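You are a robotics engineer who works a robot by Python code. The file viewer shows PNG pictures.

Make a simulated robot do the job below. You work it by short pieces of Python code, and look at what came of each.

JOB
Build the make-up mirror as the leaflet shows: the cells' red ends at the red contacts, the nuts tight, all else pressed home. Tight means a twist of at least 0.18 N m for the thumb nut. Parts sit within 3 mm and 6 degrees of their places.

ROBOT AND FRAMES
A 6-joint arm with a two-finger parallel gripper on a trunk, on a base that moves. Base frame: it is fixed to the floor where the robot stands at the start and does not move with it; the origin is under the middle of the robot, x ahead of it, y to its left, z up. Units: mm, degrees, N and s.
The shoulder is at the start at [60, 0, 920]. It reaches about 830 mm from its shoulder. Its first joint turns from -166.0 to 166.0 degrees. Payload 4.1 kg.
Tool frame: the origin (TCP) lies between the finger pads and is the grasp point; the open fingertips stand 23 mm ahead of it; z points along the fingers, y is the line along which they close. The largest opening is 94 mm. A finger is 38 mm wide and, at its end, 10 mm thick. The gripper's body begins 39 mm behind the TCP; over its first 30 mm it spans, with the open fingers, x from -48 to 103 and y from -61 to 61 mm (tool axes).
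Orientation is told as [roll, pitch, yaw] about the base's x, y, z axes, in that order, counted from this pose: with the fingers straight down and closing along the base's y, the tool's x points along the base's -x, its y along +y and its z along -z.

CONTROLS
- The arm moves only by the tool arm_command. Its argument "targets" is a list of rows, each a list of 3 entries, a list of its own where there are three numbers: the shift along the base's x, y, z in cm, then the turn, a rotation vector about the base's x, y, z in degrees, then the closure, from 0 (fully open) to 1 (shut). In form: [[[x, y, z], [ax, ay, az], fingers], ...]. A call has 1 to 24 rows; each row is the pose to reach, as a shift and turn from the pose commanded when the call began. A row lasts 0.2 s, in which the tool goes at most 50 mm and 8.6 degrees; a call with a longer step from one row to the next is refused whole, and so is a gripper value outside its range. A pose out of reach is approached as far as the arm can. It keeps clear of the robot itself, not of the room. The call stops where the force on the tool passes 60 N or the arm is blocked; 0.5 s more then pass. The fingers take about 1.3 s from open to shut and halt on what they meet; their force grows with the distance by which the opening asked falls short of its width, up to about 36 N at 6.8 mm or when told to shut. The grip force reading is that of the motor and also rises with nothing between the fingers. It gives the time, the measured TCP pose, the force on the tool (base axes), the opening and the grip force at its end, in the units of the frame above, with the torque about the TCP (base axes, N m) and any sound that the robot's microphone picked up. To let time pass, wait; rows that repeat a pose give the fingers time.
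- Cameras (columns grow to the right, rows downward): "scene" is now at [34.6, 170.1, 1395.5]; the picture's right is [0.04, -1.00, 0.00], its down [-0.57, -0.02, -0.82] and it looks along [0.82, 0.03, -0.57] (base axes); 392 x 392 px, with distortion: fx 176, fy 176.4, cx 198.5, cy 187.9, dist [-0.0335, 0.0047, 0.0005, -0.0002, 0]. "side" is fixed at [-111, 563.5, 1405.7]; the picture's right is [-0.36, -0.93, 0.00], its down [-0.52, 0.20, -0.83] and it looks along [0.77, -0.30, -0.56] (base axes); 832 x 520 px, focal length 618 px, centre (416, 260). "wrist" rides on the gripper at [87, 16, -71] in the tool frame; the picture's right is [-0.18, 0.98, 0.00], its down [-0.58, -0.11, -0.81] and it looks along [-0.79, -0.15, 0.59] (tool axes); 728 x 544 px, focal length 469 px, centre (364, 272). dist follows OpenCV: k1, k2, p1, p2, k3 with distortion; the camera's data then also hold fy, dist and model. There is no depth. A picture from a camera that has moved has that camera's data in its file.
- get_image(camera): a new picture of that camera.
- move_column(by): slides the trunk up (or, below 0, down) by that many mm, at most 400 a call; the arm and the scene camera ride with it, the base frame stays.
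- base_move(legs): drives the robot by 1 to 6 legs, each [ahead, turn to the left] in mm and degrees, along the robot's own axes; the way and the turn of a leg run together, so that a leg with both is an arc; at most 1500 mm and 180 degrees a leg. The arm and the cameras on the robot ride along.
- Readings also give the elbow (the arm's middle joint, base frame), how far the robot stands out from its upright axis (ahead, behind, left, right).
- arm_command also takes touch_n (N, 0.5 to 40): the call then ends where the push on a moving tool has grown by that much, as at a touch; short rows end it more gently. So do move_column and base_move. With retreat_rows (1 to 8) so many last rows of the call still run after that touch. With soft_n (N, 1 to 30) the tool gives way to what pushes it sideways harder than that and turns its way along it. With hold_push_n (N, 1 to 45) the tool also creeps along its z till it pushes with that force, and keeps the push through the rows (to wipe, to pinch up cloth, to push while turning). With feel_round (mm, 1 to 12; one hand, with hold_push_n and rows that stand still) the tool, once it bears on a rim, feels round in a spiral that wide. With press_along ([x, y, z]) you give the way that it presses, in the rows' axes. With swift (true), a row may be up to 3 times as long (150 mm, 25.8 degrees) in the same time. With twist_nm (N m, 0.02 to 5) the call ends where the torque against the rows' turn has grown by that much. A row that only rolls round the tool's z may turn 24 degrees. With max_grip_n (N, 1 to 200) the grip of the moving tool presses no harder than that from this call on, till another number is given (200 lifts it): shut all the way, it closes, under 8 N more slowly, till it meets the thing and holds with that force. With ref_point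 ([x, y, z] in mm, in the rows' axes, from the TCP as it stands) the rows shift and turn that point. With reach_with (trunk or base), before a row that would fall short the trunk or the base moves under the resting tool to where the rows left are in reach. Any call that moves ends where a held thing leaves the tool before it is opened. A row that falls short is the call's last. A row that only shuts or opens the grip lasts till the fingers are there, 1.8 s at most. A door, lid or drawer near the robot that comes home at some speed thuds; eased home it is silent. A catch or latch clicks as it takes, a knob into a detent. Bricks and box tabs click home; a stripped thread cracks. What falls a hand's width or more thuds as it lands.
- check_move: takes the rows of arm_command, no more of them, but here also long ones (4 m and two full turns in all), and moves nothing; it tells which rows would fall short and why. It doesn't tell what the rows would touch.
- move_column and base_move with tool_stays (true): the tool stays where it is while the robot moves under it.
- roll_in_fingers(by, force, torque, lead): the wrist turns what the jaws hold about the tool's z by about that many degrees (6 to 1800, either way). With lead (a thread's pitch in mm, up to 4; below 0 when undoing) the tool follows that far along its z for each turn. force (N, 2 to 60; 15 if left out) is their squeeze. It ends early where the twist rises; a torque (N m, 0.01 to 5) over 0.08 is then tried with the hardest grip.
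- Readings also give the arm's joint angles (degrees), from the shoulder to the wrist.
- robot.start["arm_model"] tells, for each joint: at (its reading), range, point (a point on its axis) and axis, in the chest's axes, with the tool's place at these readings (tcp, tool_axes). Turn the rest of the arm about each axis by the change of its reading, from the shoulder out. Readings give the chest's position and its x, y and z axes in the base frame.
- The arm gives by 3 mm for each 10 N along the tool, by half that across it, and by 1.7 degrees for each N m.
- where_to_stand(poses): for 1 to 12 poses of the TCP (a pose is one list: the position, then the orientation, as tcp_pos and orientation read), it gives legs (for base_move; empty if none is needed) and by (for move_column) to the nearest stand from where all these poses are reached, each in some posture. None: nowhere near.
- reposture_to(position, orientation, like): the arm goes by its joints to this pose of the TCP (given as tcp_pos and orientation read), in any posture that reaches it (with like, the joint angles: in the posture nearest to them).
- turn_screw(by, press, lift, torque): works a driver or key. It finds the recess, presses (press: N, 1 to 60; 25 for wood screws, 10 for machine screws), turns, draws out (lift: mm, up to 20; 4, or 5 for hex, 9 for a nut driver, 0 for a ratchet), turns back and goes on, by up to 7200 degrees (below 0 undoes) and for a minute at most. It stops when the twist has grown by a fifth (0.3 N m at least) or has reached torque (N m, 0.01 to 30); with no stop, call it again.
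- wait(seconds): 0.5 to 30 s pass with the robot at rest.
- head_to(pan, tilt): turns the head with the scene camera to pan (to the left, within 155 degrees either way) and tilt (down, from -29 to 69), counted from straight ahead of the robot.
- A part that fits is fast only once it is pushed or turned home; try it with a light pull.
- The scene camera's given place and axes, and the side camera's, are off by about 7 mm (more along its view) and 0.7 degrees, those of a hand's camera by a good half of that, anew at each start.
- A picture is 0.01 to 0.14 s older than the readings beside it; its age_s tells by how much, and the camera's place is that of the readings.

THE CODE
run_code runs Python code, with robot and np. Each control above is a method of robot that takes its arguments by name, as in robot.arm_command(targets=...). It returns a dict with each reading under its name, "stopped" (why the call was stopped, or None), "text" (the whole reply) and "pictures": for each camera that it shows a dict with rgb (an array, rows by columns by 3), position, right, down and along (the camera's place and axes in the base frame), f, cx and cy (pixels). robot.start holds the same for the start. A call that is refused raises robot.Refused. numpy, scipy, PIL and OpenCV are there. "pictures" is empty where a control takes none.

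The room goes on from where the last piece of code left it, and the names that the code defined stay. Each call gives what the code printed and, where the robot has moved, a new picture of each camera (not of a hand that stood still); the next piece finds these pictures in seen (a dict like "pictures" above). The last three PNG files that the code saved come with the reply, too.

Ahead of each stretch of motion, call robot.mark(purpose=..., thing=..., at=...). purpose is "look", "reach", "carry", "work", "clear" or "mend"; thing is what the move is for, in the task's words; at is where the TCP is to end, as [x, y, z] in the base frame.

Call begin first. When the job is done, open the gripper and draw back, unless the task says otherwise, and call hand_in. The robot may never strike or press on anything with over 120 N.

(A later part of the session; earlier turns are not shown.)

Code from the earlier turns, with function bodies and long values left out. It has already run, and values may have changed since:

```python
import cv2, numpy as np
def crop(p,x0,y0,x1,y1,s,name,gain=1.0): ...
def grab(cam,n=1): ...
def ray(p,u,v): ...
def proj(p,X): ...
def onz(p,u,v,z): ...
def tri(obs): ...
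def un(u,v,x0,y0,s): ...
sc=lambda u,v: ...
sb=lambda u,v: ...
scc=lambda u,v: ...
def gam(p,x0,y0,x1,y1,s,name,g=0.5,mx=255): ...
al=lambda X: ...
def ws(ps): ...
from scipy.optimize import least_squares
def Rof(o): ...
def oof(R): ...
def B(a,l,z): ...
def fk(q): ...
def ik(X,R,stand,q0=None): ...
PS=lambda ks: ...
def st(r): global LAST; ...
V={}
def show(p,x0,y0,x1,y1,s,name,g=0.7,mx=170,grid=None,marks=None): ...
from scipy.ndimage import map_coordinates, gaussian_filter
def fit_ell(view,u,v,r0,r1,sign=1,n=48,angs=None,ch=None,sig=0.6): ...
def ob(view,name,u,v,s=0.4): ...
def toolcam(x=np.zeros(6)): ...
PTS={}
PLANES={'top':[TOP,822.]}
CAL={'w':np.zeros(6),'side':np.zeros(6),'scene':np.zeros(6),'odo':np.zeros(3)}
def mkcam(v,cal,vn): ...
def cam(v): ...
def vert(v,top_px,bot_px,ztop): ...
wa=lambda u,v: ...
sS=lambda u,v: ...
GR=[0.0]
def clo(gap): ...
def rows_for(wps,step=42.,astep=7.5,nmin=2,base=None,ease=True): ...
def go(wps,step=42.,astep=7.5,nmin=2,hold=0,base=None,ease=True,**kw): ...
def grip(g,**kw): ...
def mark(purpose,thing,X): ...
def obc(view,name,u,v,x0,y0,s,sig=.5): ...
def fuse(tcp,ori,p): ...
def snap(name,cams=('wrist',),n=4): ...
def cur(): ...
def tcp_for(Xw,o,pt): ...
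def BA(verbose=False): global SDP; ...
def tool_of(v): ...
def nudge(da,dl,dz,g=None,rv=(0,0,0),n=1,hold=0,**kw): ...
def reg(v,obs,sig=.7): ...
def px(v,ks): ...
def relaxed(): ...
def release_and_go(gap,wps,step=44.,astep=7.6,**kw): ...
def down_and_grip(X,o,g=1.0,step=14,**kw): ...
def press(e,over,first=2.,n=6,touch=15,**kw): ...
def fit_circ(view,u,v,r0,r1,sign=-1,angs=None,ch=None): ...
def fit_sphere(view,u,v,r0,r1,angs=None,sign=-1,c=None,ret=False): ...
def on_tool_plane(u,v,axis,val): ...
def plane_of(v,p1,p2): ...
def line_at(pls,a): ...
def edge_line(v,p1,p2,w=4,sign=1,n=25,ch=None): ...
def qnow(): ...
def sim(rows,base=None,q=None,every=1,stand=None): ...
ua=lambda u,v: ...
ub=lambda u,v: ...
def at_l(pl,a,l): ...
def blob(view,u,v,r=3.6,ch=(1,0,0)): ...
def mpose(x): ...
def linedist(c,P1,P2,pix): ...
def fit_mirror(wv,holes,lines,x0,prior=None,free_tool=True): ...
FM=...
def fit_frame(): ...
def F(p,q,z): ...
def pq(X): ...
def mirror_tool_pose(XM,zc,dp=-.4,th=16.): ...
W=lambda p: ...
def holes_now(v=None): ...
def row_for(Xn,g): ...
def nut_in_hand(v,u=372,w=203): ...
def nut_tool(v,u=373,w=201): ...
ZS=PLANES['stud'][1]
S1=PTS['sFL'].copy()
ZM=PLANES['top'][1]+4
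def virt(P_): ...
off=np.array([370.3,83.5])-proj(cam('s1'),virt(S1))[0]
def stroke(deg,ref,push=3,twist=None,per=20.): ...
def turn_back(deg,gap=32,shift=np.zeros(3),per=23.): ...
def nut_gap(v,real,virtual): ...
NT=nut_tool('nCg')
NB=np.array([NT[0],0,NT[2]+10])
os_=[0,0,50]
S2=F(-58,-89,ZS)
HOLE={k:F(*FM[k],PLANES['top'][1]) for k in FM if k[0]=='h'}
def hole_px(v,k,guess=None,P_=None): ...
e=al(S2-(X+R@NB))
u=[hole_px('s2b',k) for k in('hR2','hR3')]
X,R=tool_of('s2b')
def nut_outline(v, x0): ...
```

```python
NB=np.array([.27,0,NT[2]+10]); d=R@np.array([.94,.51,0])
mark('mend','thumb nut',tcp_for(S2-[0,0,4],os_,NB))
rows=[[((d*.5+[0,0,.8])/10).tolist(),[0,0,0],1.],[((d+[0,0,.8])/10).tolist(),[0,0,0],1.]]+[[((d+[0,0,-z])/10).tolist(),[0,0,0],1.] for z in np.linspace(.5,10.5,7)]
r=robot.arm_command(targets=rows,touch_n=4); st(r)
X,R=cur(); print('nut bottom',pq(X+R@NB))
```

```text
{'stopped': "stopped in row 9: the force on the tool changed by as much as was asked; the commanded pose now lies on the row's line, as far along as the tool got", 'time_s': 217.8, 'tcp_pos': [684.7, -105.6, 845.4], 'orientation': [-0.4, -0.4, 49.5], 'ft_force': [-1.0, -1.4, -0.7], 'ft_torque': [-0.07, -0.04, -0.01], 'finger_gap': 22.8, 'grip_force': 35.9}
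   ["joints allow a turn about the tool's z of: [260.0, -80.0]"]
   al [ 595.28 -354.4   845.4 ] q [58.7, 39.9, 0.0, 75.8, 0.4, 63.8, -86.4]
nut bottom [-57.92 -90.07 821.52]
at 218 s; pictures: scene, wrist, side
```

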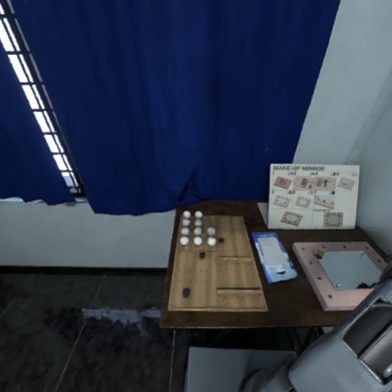

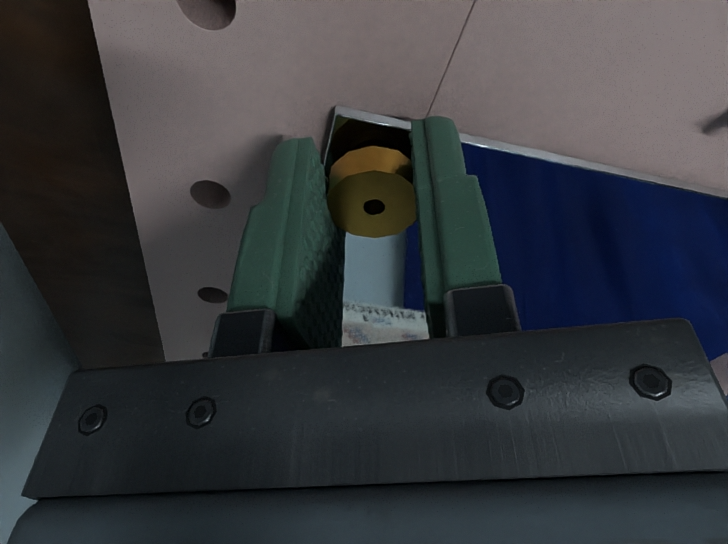

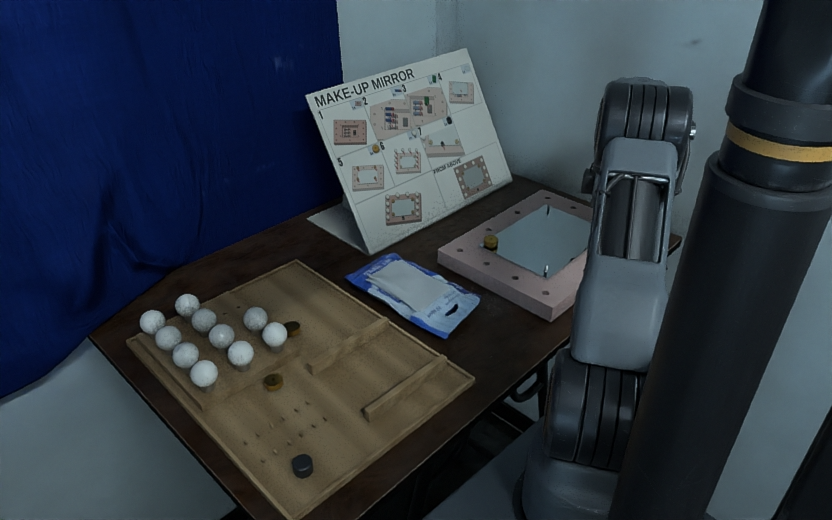

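```python
mark('work','thumb nut',tcp_for(np.r_[S2[:2],ZM+3.6],os_,NB))
def first_stroke(deg,ref):
    X,R=cur(); n=int(np.ceil(deg/23.))
    rows=[[[0,0,0],[0,0,-deg*(i+1)/n],GR[0]] for i in range(n)]
    kw=dict(ref_point=(R@np.array(ref)).tolist(),hold_push_n=3,twist_nm=.15)
    try: r=robot.arm_command(targets=rows,**kw)
    except robot.Refused as e:
        print('refused',e); rows=[[[0,0,0],(R[:,2]*deg*(i+1)/n).tolist(),GR[0]] for i in range(n)]; r=robot.arm_command(targets=rows,**kw)
    st(r); return r
def cycle(back,fwd,shift=np.zeros(3),grip_n=12):
    s=(np.array(shift)/10).tolist(); g=clo(31)
    nb=int(np.ceil((back-8)/23.5)); nf=int(np.ceil(fwd/23.5))
    rows=[[[0,0,0],[0,0,0],g],[s,[0,0,8],g]]+[[s,[0,0,8+(back-8)*(i+1)/nb],g] for i in range(nb)]+[[s,[0,0,back],1.]]+[[s,[0,0,back-fwd*(i+1)/nf],1.] for i in range(nf)]
    r=robot.arm_command(targets=rows,max_grip_n=grip_n); GR[0]=1.; st(r); return r
r=first_stroke(235,NB)
snap('s2c',n=3); c_,ax,E=fit_ell('s2c',373.6,206.5,4,16); nt=on_tool_plane(*c_,2,NT[2]); print(c_,nt)
X,R=cur(); Fh=np.array(LAST['ft_force'])*[1,1,0]; sh=R@np.array([nt[0],0,0]); sh[2]=0.2
r=cycle(235,235,sh)
snap('s2d',n=3); show('s2d',310,80,440,250,5,'a.png',mx=100,g=.6,grid=10)
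```

```text
{'stopped': None, 'time_s': 220.5, 'tcp_pos': [684.6, -104.3, 844.6], 'orientation': [-0.1, -0.3, 174.6], 'ft_force': [0.0, -0.4, 3.5], 'ft_torque': [0.01, 0.0, 0.04], 'finger_gap': 22.8, 'grip_force': 36.0}
   ["joints allow a turn about the tool's z of: [20.0, -320.0]"]
   al [ 595.68 -353.16  844.6 ] q [58.6, 40.5, 0.0, 74.9, 0.0, 64.9, 148.7]
[373.71 206.76] [ 0.32  0.02 14.19]
{'stopped': None, 'time_s': 227.2, 'tcp_pos': [684.6, -103.7, 842.8], 'orientation': [0.0, -0.1, 174.5], 'ft_force': [-3.0, 0.1, -0.6], 'ft_torque': [0.03, 0.07, 0.0], 'finger_gap': 23.1, 'grip_force': 10.2}
   ["joints allow a turn about the tool's z of: [20.0, -320.0]"]
   al [ 595.9 -352.6  842.8] q [58.6, 40.4, 0.0, 75.5, 0.0, 64.3, 148.8]
at 227 s; pictures: scene, wrist, side, a.png
```

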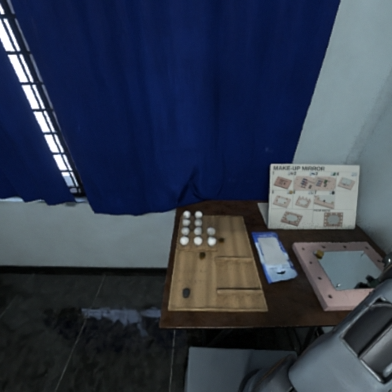

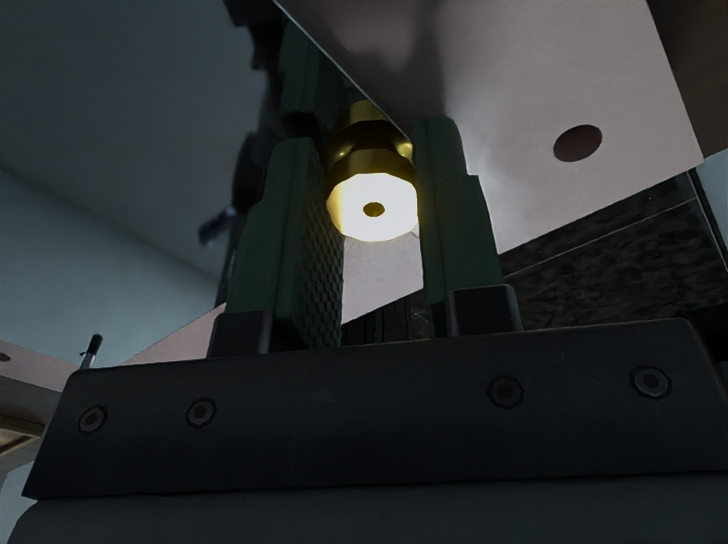

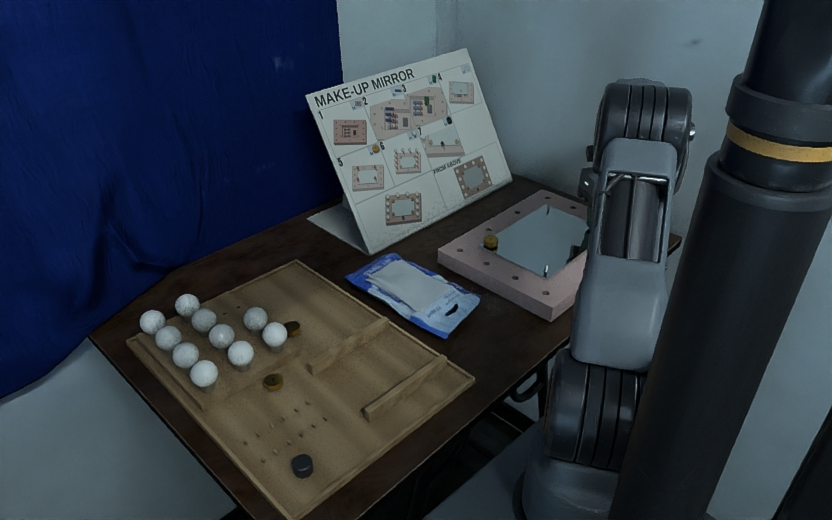

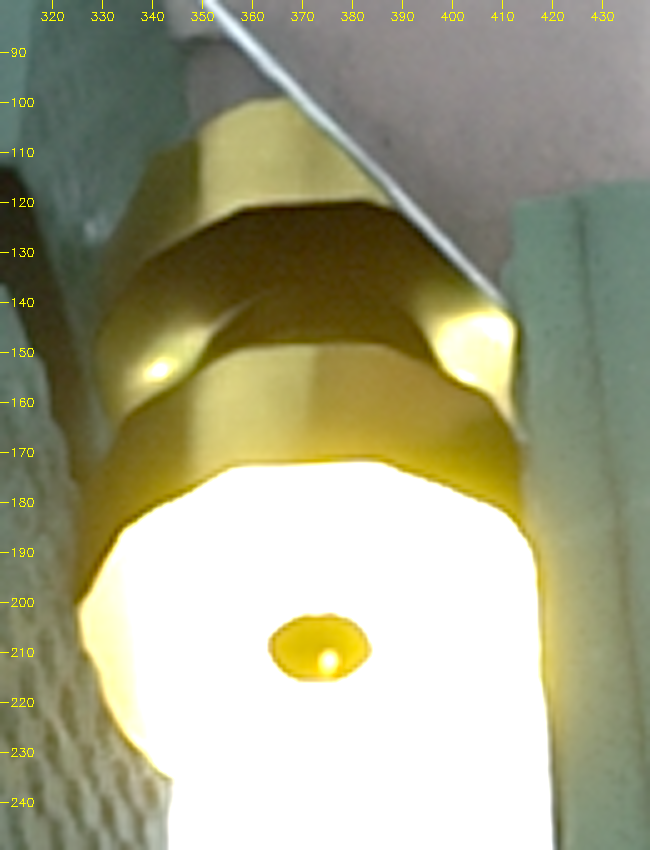

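```python
def fshift():
    Fh=np.array(LAST['ft_force'],float)*[1,1,0]
    return Fh*.1 if np.linalg.norm(Fh)>1.8 else np.zeros(3)
def nut_gap(v,real,virtual,S_):
    c=cam(v); f=lambda x:np.r_[proj(c,x)[0]-real,proj(c,virt(x))[0]-virtual]
    s=least_squares(f,S_-[0,0,6]); return round(s.x[2]-ZM,2)
print(nut_gap('s2d',(373,148.2),(374,119.8),S2))
for i in range(3):
    r=cycle(235,235,fshift())
    if abs(r['ft_torque'][2])>.1: break
snap('s2e',n=3); show('s2e',310,80,440,250,5,'a.png',mx=100,g=.6,grid=10)
```

```text
5.81
{'stopped': None, 'time_s': 233.5, 'tcp_pos': [685.1, -103.9, 843.1], 'orientation': [-0.3, -0.1, 174.6], 'ft_force': [-0.1, 1.5, -0.1], 'ft_torque': [0.0, -0.01, 0.02], 'finger_gap': 23.1, 'grip_force': 9.4}
   ["joints allow a turn about the tool's z of: [20.0, -320.0]"]
   al [ 596.29 -352.98  843.1 ] q [58.6, 40.5, 0.0, 75.2, 0.3, 64.5, 148.5]
{'stopped': None, 'time_s': 239.8, 'tcp_pos': [684.8, -103.7, 843.3], 'orientation': [-0.1, -0.3, 174.4], 'ft_force': [-0.6, 0.8, 1.1], 'ft_torque': [-0.01, -0.03, 0.02], 'finger_gap': 23.1, 'grip_force': 10.2}
   ["joints allow a turn about the tool's z of: [20.0, -320.0]"]
   al [ 596.09 -352.68  843.3 ] q [58.6, 40.4, 0.0, 75.3, -0.1, 64.5, 148.9]
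{'stopped': None, 'time_s': 246.1, 'tcp_pos': [684.9, -103.7, 842.8], 'orientation': [0.0, -0.5, 174.7], 'ft_force': [-4.0, -1.2, -0.5], 'ft_torque': [0.02, 0.02, 0.0], 'finger_gap': 23.1, 'grip_force': 9.5}
   ["joints allow a turn about the tool's z of: [20.0, -320.0]"]
   al [ 596.18 -352.72  842.8 ] q [58.5, 40.5, 0.0, 75.2, -0.3, 64.6, 149.0]
at 246 s; pictures: scene, wrist, side, a.png
```

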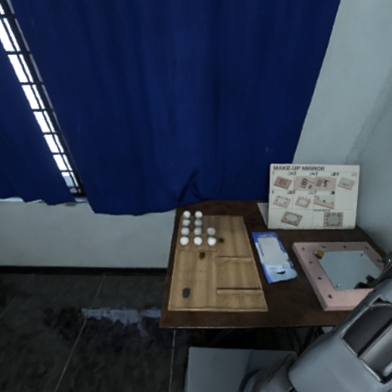

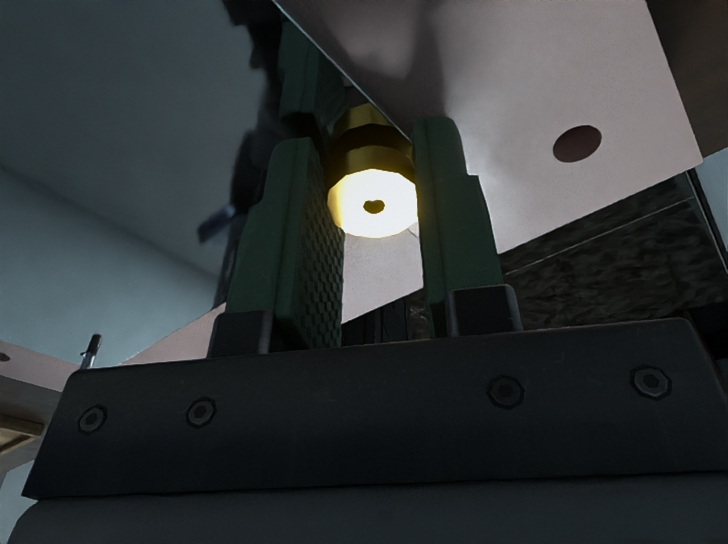

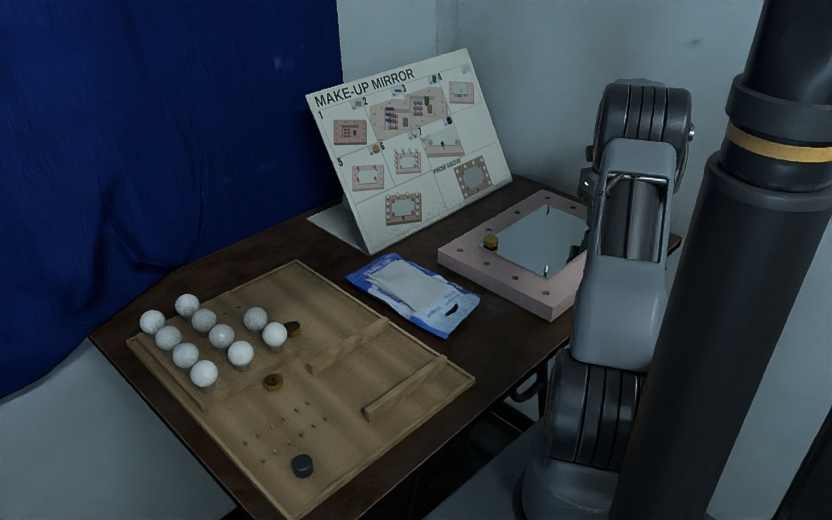

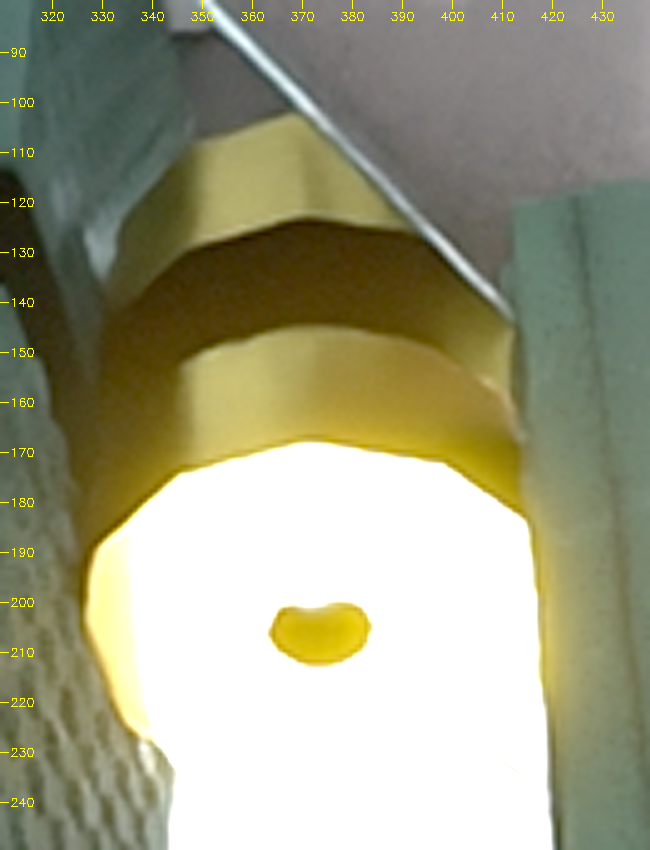

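```python
print(nut_gap('s2e',(372,144.3),(372,123),S2))
r=cycle(235,235,fshift()+[0,0,-.6])
r=robot.roll_in_fingers(by=360,force=15,torque=0.25,lead=0.8); st(r); GR[0]=clo(r['finger_gap'])
snap('s2f',n=3); show('s2f',290,80,460,250,5,'a.png',mx=100,g=.6,grid=10)
```

```text
4.3
{'stopped': None, 'time_s': 253.0, 'tcp_pos': [685.4, -104.5, 842.1], 'orientation': [-0.5, -0.2, 174.6], 'ft_force': [-0.5, 0.0, -2.6], 'ft_torque': [-0.03, -0.02, -0.03], 'finger_gap': 23.1, 'grip_force': 10.4}
   ["joints allow a turn about the tool's z of: [20.0, -320.0]"]
   al [ 596.35 -353.65  842.1 ] q [58.6, 40.6, 0.0, 75.2, 0.2, 64.6, 148.5]
{'stopped': None, 'time_s': 282.7, 'tcp_pos': [685.1, -105.8, 842.3], 'orientation': [-0.5, -0.2, 175.1], 'ft_force': [0.3, 0.0, 0.3], 'ft_torque': [0.0, 0.0, -0.01], 'finger_gap': 36.0, 'grip_force': 0.1}
   ['mean force: [-0.16, -0.1, -0.95]', 'fingers rolled: 360.0', 'strokes: 3']
   al [ 595.58 -354.74  842.3 ] q [58.7, 40.7, 0.0, 75.3, 0.4, 64.5, 147.9]
at 283 s; pictures: scene, wrist, side, a.png
```

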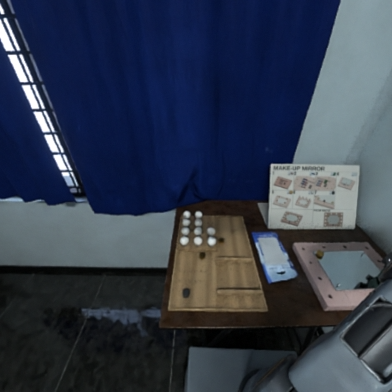

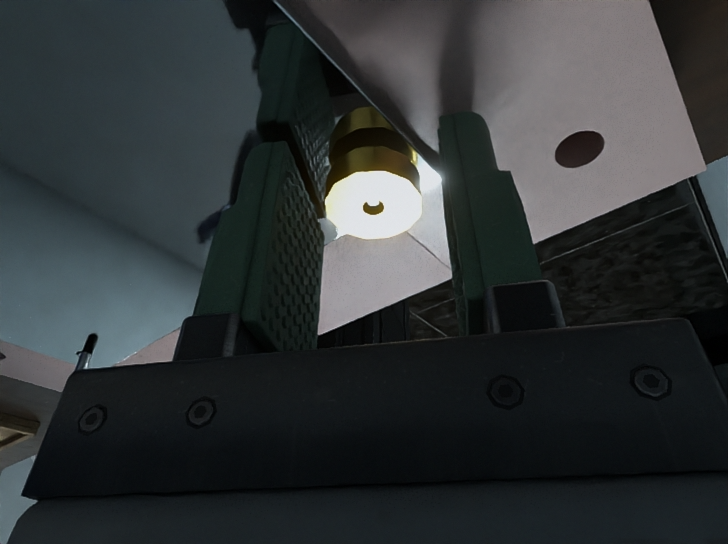

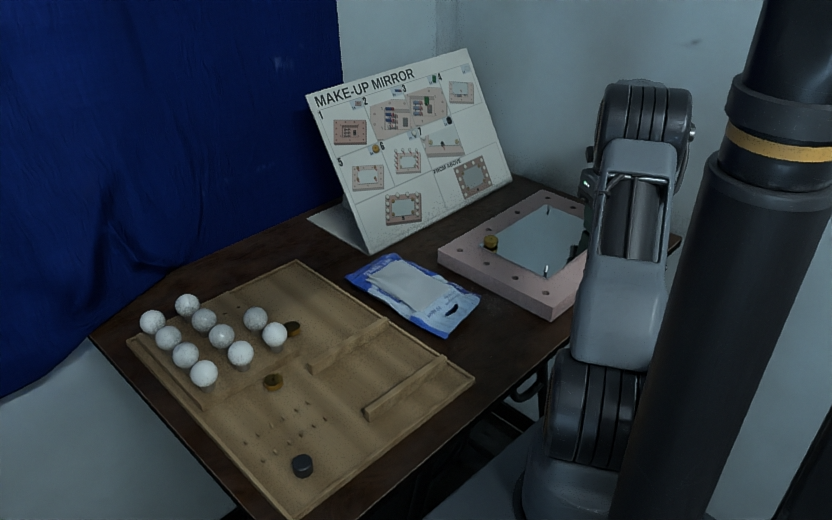

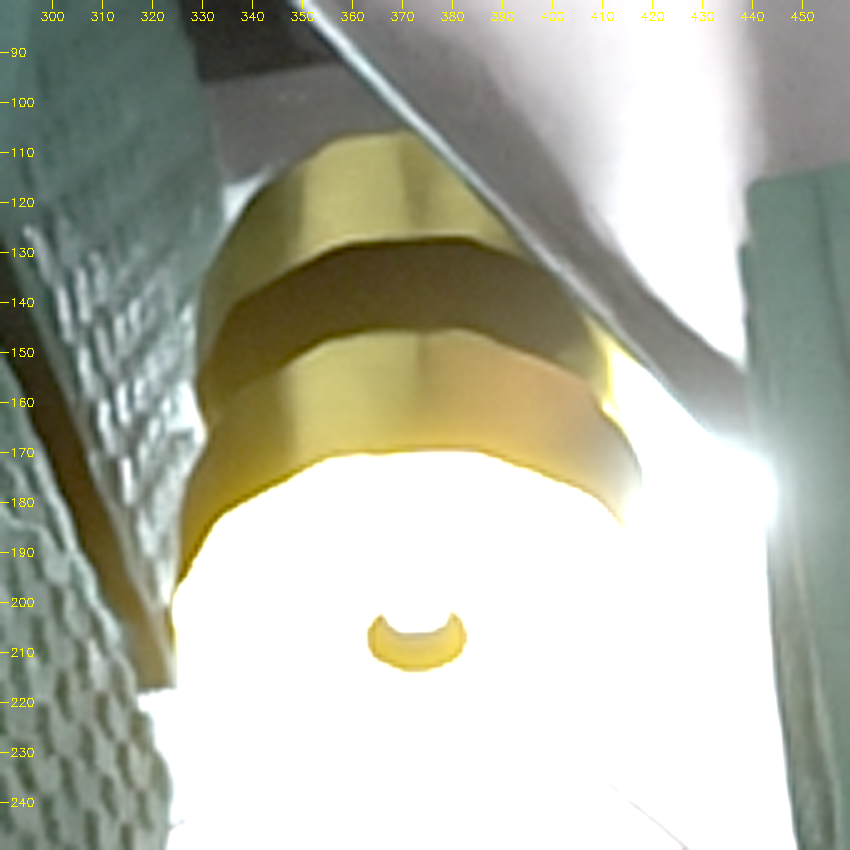

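```python
print(nut_gap('s2f',(370,145.3),(370,127),S2))
c_,ax,E=fit_ell('s2f',372.8,206.5,4,14,angs=np.r_[-20:200:8]); X,R=cur()
nt=on_tool_plane(372.8,206.6,2,13.8); print(nt)
sh=R@np.array([nt[0],nt[1],0]); sh[2]=0
s_=(sh/10).tolist()
mark('work','thumb nut',X)
rows=[[s_,[0,0,8],clo(31)],[s_,[0,0,30],clo(31)],[s_,[0,0,45],clo(31)],[s_,[0,0,60],clo(31)],[s_,[0,0,60],1.]]
r=robot.arm_command(targets=rows,max_grip_n=200); GR[0]=1.; st(r)
def tighten(tw=.25,per=1.8,n=24):
    rows=[[[0,0,0],[0,0,-per*(i+1)],1.] for i in range(n)]
    r=robot.arm_command(targets=rows,twist_nm=tw); st(r); return r
r=tighten()
```

```text
3.67
[ 0.81 -0.13 13.8 ]
{'stopped': None, 'time_s': 284.6, 'tcp_pos': [685.5, -104.2, 839.7], 'orientation': [-0.1, -0.2, -124.8], 'ft_force': [-0.1, 0.4, -0.1], 'ft_torque': [-0.03, -0.04, -0.01], 'finger_gap': 24.0, 'grip_force': 35.4}
   ["joints allow a turn about the tool's z of: [80.0, -260.0]"]
   al [ 596.55 -353.41  839.7 ] q [58.5, 40.6, 0.0, 75.6, -0.2, 63.9, 88.3]
{'stopped': 'stopped in row 10: the torque grew by the amount asked; the commanded pose is now the measured one', 'time_s': 287.4, 'tcp_pos': [685.5, -104.3, 839.8], 'orientation': [-0.2, -0.2, -139.4], 'ft_force': [0.9, 0.3, 0.4], 'ft_torque': [0.01, 0.03, -0.16], 'finger_gap': 22.7, 'grip_force': 35.4}
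   ["joints allow a turn about the tool's z of: [70.0, -270.0]"]
   al [ 596.51 -353.5   839.8 ] q [58.5, 40.6, 0.0, 75.5, -0.2, 64.0, 102.8]
at 287 s; pictures: scene, wrist, side
```

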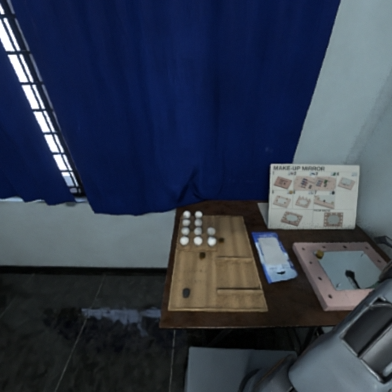

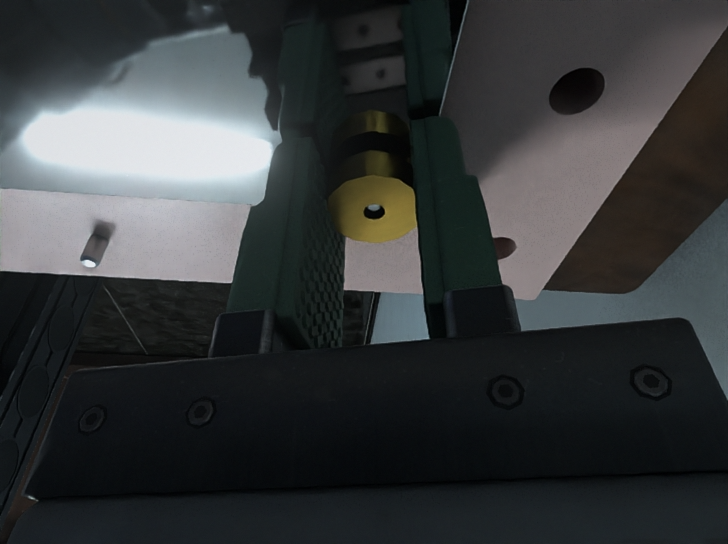

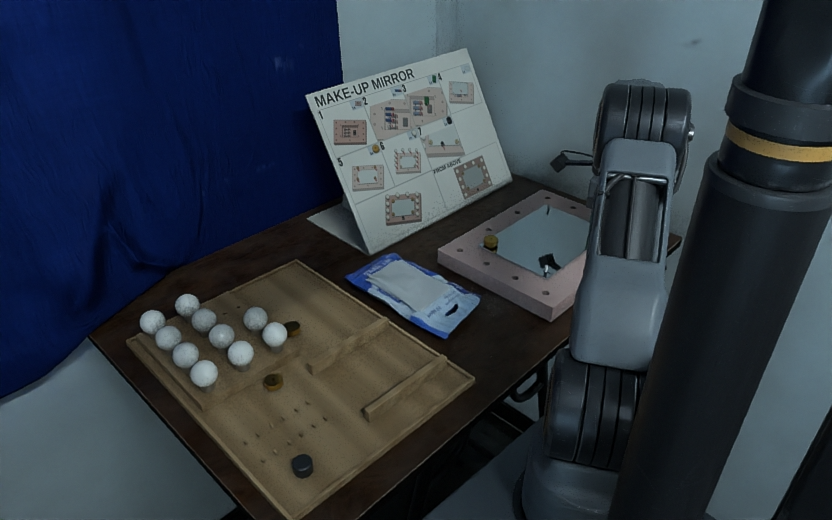

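```python
r=tighten(.41,per=.8,n=24)
```

```text
{'stopped': None, 'time_s': 295.6, 'tcp_pos': [685.4, -104.3, 839.8], 'orientation': [-0.1, -0.2, -157.6], 'ft_force': [-0.5, -0.1, -1.0], 'ft_torque': [-0.03, 0.01, 0.34], 'finger_gap': 22.7, 'grip_force': 35.7}
   ["joints allow a turn about the tool's z of: [50.0, -290.0]"]
   al [ 596.42 -353.46  839.8 ] q [58.5, 40.6, 0.0, 75.5, -0.1, 64.0, 121.1]
at 296 s; pictures: scene, wrist, side
```

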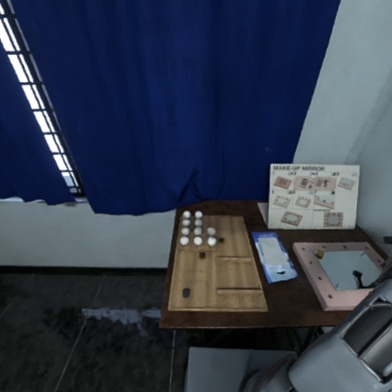

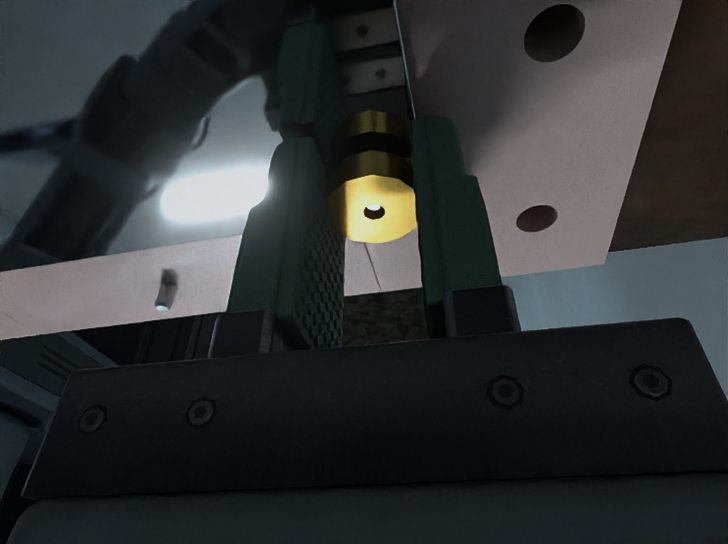

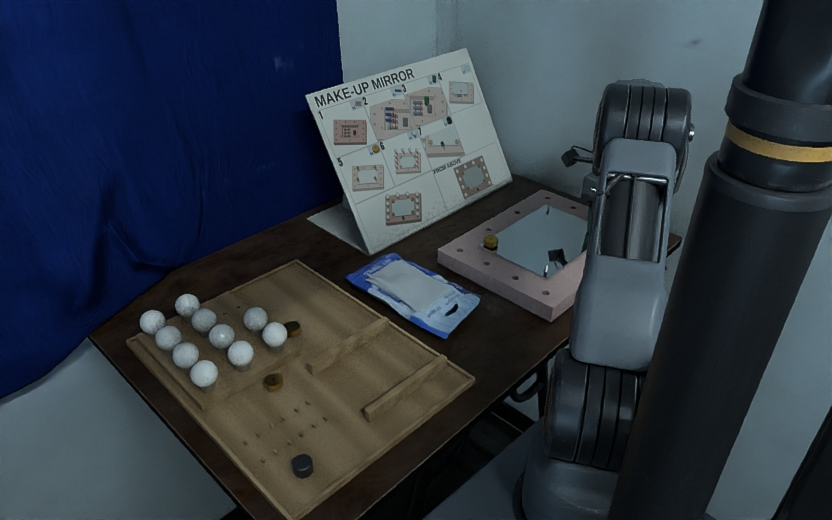

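```python
X,R=cur(); on=[0,0,-66.5]; NBp=PTS['nutB'].copy()
mark('reach','thumb nut',NBp+[0,0,15])
r=release_and_go(34,[(X+[0,0,42],None,None),(B(680,-120,900),[0,0,-118],clo(36)),(B(765,170,890),[0,0,-72],None),(np.r_[NBp[:2],846],on,None)],step=45)
snap('nB')
c_,ax,E=fit_ell('nB',*px('nB',['nutB'])[0],3,15); print(c_,ax,px('nB',['nutB']))
show('nB',260,40,500,220,3,'a.png',mx=130,grid=20,marks=[c_])
```

```text
{'stopped': None, 'time_s': 300.5, 'tcp_pos': [645.0, 476.6, 845.7], 'orientation': [0.0, -0.1, -67.3], 'ft_force': [0.4, 0.2, -0.5], 'ft_torque': [0.0, 0.03, 0.0], 'finger_gap': 35.8, 'grip_force': 0.0}
   ["joints allow a turn about the tool's z of: [70.0, -270.0]"]
   al [776.57 200.27 845.7 ] q [-10.6, 26.9, 0.0, 97.3, -0.1, 55.8, 99.8]
[370.86 128.41] (15.833209037780762, 18.588550567626953) [[369.8  127.71]]
at 301 s; pictures: scene, wrist, side, a.png
```

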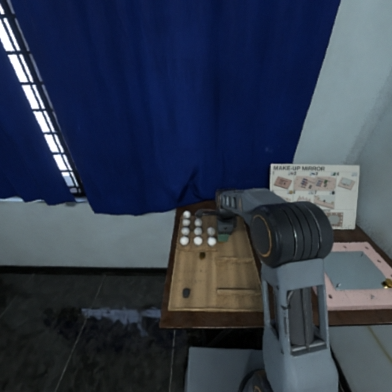

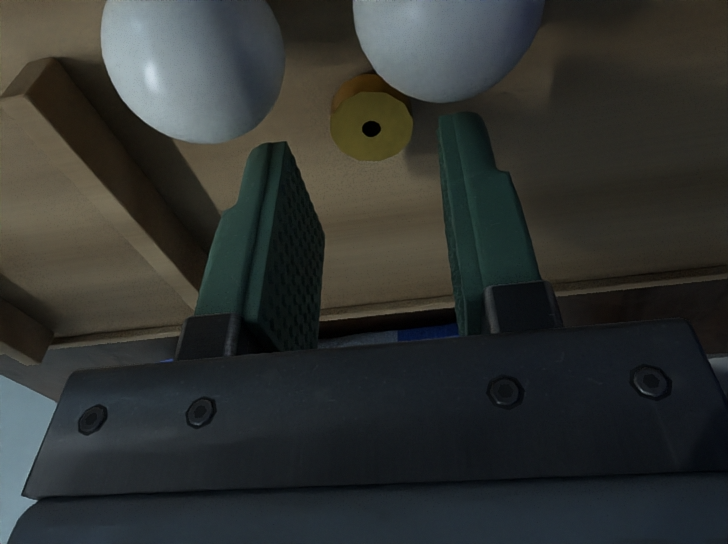

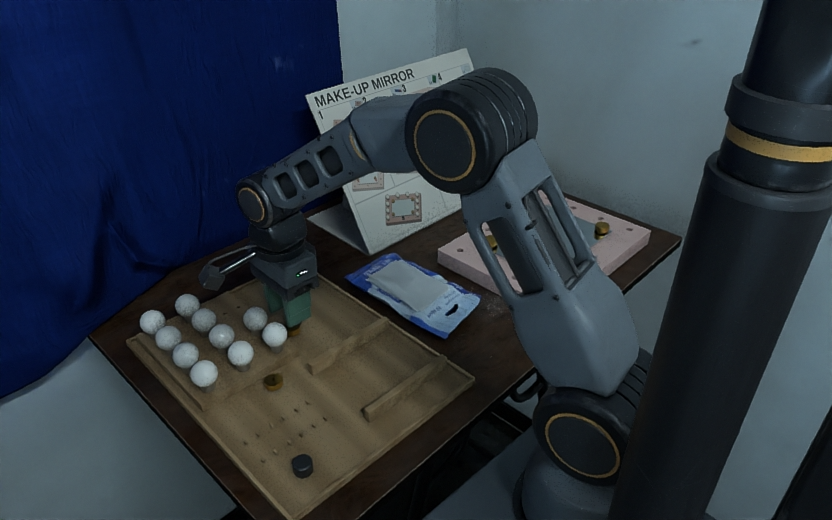

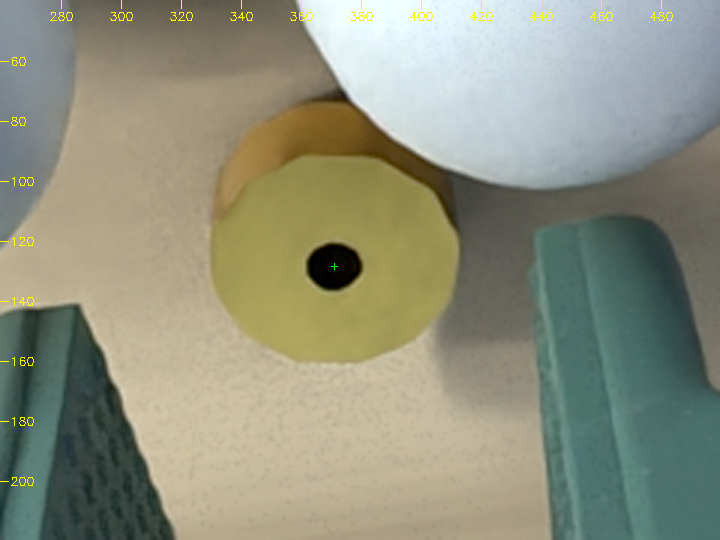

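```python
reg('nB',[('nutB',c_)],.4)
r=down_and_grip(NBp+[0,0,15.2],on,step=14)
snap('nBg'); NT=nut_tool('nBg'); NB=np.array([NT[0],0,NT[2]+10])
assert 21<LAST['finger_gap']<25
X,R=cur(); os_=[0,0,50]; S3=F(58,-89,ZS)
mark('carry','thumb nut',tcp_for(S3-[0,0,4],os_,NB))
r=go([(X+B(0,-3,48),None,None),(B(745,60,895),[0,0,-35],None),(B(715,-290,892),[0,0,40],None),(tcp_for(S3+[0,0,30],os_,NB),os_,None),(tcp_for(S3+[0,0,9],os_,NB),os_,None)],step=46,astep=7.7)
snap('s3',n=5)
ks=['hF3','hR3','hR4']; print(dict(zip(ks,px('s3',ks).round(1).tolist())),proj(cam('s3'),virt(S3)))
show('s3',310,70,440,250,5,'a.png',mx=100,g=.6,grid=10)
```

```text
reg nB [-0.33  0.09 -0.12  0.    0.    0.  ] res [[-0.0, -0.0]]
{'stopped': None, 'time_s': 302.2, 'tcp_pos': [641.9, 477.6, 814.4], 'orientation': [-0.1, -0.2, -66.2], 'ft_force': [0.9, 0.1, 0.4], 'ft_torque': [0.0, 0.01, 0.02], 'finger_gap': 23.6, 'grip_force': 35.7}
   ['mean force: [-0.18, -0.15, 0.15]', "joints allow a turn about the tool's z of: [70.0, -270.0]"]
   al [774.07 202.36 814.4 ] q [-10.7, 29.8, 0.0, 98.8, -0.2, 51.5, 99.0]
hole [373.97 206.34] nut top in tool [-0.72 -0.08 15.35]
{'stopped': None, 'time_s': 306.8, 'tcp_pos': [789.7, -57.8, 860.6], 'orientation': [-0.2, 0.0, 49.9], 'ft_force': [0.6, -0.4, -0.1], 'ft_torque': [-0.04, 0.0, 0.02], 'finger_gap': 22.8, 'grip_force': 36.0}
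   ["joints allow a turn about the tool's z of: [250.0, -90.0]"]
   al [ 710.54 -349.42  860.6 ] q [49.1, 54.5, 0.0, 47.5, -0.1, 77.8, -77.1]
{'hF3': [455.9, 233.2], 'hR3': [222.6, -9.4], 'hR4': [220.7, 173.1]} [[374.72 113.41]]
at 307 s; pictures: scene, wrist, side, a.png
```

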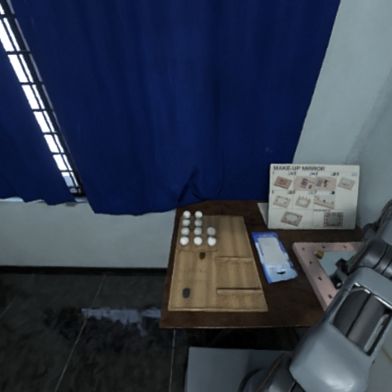

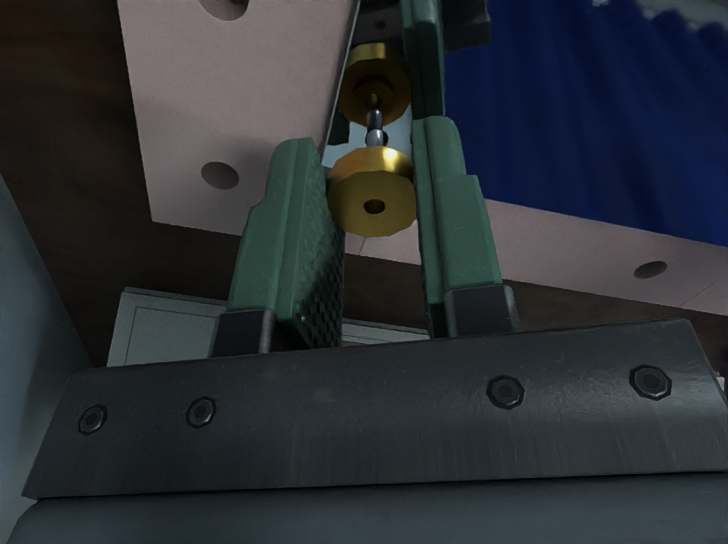

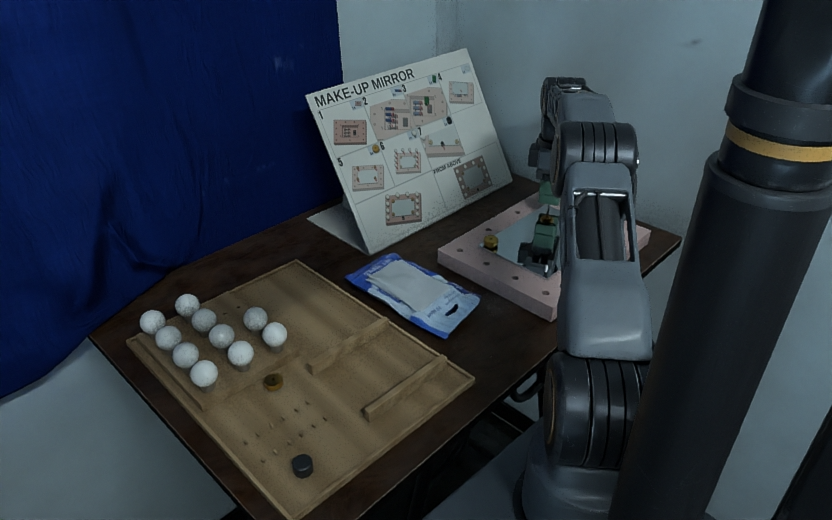

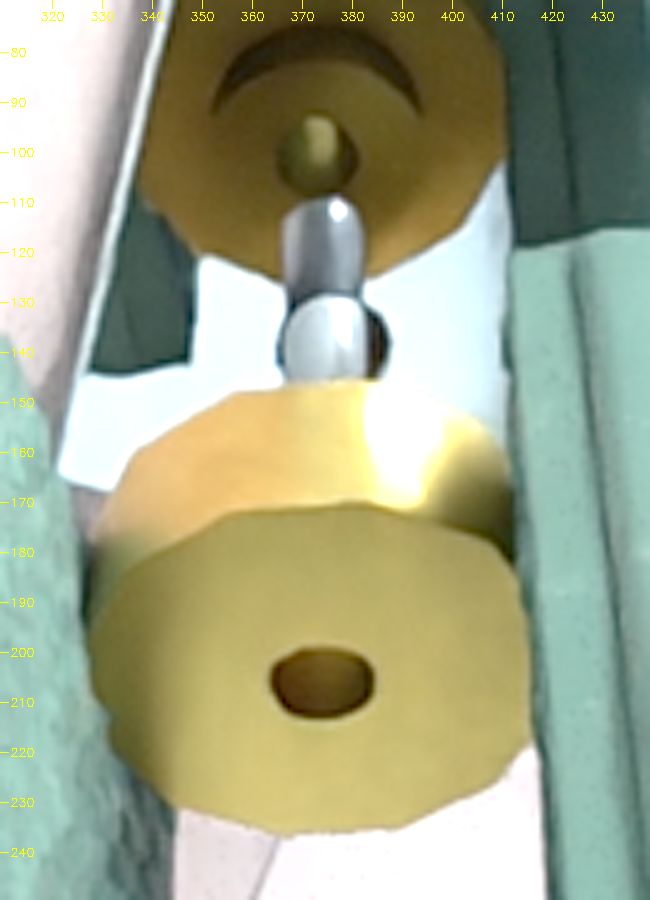

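```python
print(off,NT,NB,S3,os_,cur())
```

```text
[ 0.26 -5.94] [-0.72 -0.08 15.35] [-0.72  0.   25.35] [789.16 -56.42 825.25] [0, 0, 50] (array([789.04, -57.13, 860.26]), array([[-0.64, -0.76,  0.  ],
       [-0.76,  0.64, -0.  ],
       [ 0.  , -0.  , -1.  ]]))
at 307 s; pictures: none, as the robot has not moved
```

```python
reg('s3',[(HOLE[k],hole_px('s3',k)) for k in('hR4','hF2')]+[(virt(S3),np.array([374,108.3])-off*1.06)],.6)
X,R=tool_of('s3'); nb=X+R@NB
print('nut bottom',nb,'stud',S3,'err',S3-nb, al(S3-nb))
show('s3',270,50,480,300,4,'a.png')
```

```text
hole hR4 [219.72 175.65] dia 12.56 inl 40 off [0.99 0.29]
 hole hF2 [649.9  269.51] dia 12.6 inl 32 off [0.38 0.85]
reg s3 [-0.28  0.01 -0.49  0.    0.01 -0.02] res [[-0.2, -0.6], [-0.2, -0.0], [0.4, 0.4]]
nut bottom [789.27 -56.66 834.41] stud [789.16 -56.42 825.25] err [-0.11  0.24 -9.16] [-0.01  0.26 -9.16]
at 307 s; pictures: a.png
```

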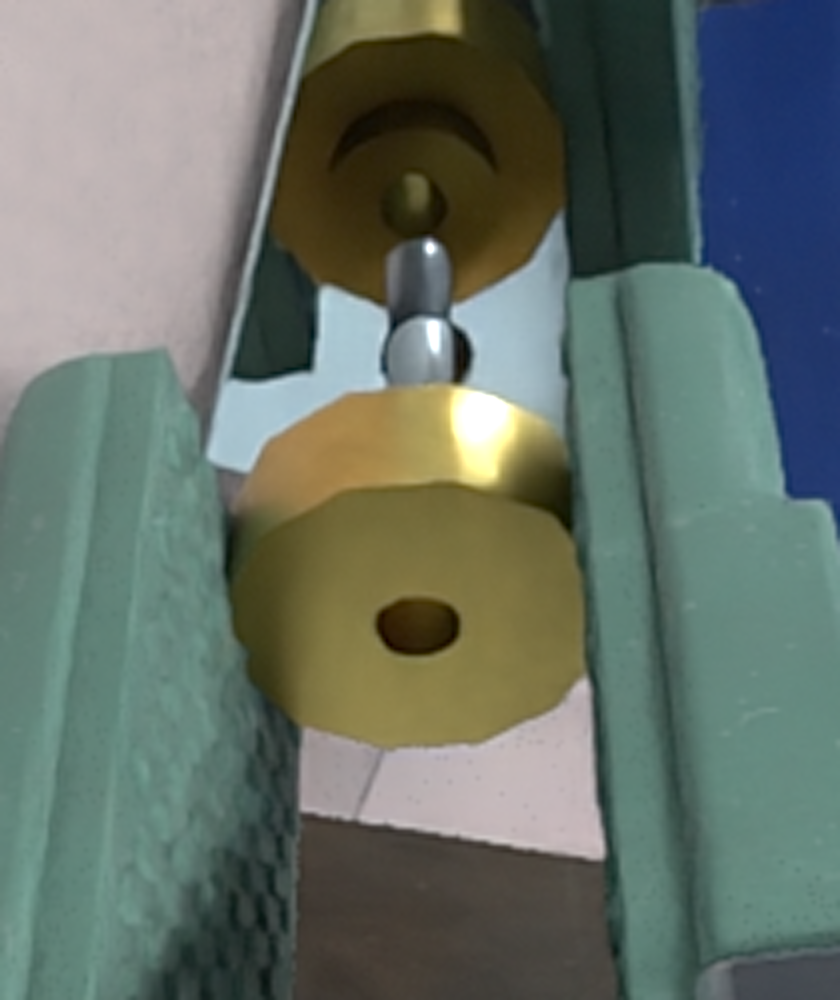

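```python
mark('carry','thumb nut',S3+[0,0,21.3])
e=al(S3-nb); e[1]*=.7
r=press(e,7,first=3.,n=6,touch=4)
X,R=cur(); print('disc bottom',X+R@NB, (X+R@NB)[:2]-S3[:2])
snap('s3b',['wrist'],2); show('s3b',270,80,480,300,4,'a.png')
```

```text
{'stopped': "stopped in row 7: the force on the tool changed by as much as was asked; the commanded pose now lies on the row's line, as far along as the tool got", 'time_s': 309.0, 'tcp_pos': [791.3, -57.2, 845.4], 'orientation': [-0.1, -0.1, 49.9], 'ft_force': [0.0, 0.5, 0.2], 'ft_torque': [0.01, 0.03, 0.01], 'finger_gap': 22.8, 'grip_force': 35.5}
   ["joints allow a turn about the tool's z of: [250.0, -90.0]"]
   al [ 712.25 -349.46  845.4 ] q [49.0, 55.1, 0.0, 48.9, -0.1, 75.9, -77.0]
disc bottom [790.53 -56.3  820.67] [1.37 0.12]
at 309 s; pictures: scene, wrist, side, a.png
```

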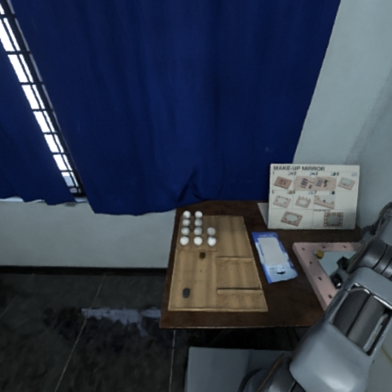

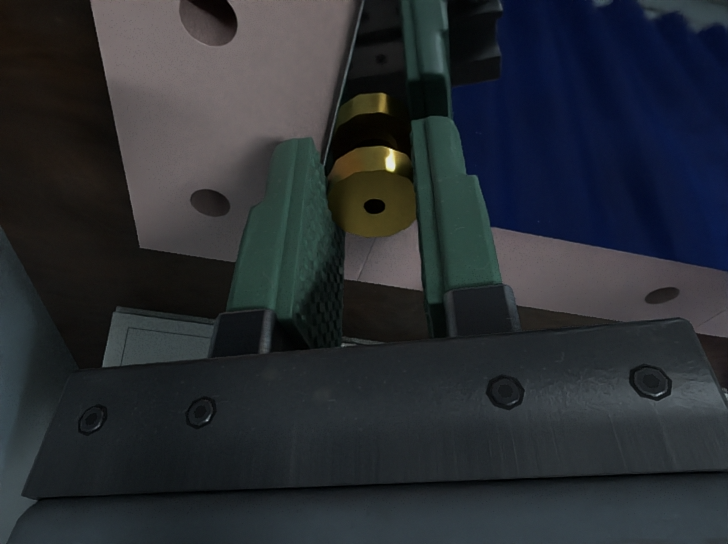

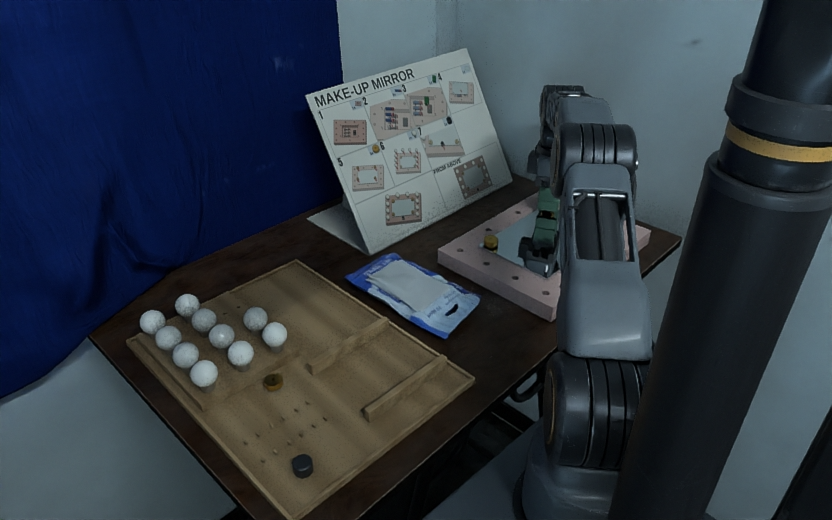

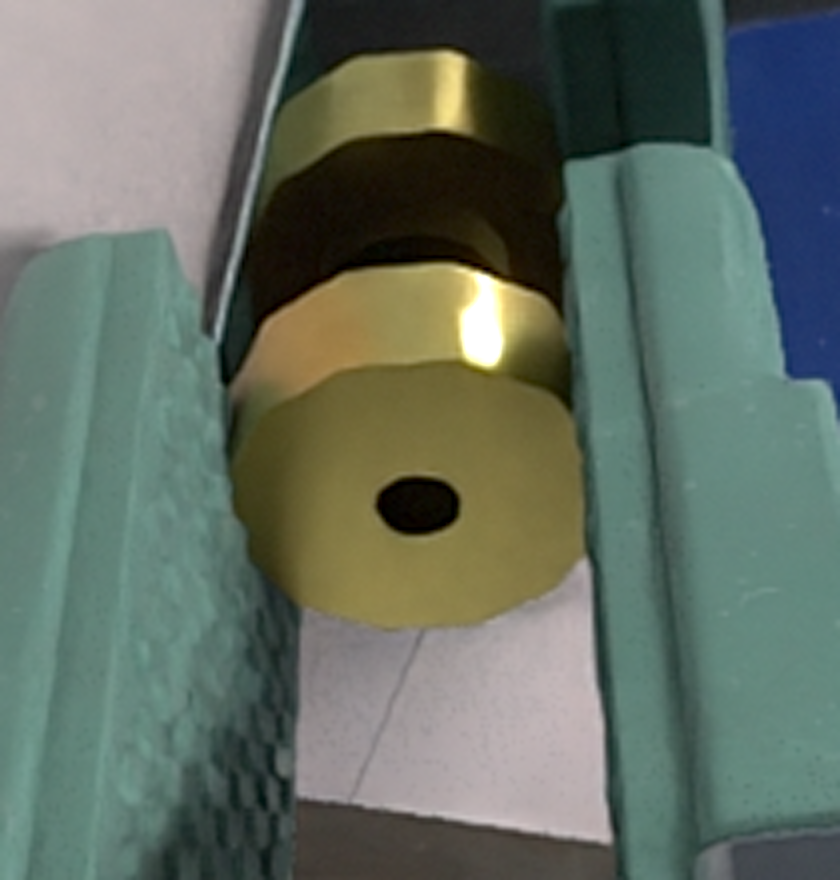

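```python
mark('work','thumb nut',S3+[0,0,20])
r=first_stroke(235,NB)
X,R=cur(); print('disc bottom',X+R@NB, (X+R@NB)[:2]-S3[:2])
snap('s3c',['wrist'],2); show('s3c',270,80,480,300,4,'a.png')
```

```text
{'stopped': None, 'time_s': 311.7, 'tcp_pos': [790.4, -57.6, 844.6], 'orientation': [0.2, 0.0, 174.7], 'ft_force': [0.2, -0.7, 2.7], 'ft_torque': [-0.05, 0.04, 0.04], 'finger_gap': 22.7, 'grip_force': 35.9}
   ["joints allow a turn about the tool's z of: [10.0, -330.0]"]
   al [ 711.27 -349.49  844.6 ] q [48.9, 55.3, 0.0, 48.6, -0.2, 76.0, 158.2]
disc bottom [788.95 -57.02 819.89] [-0.21 -0.6 ]
at 312 s; pictures: scene, wrist, side, a.png
```

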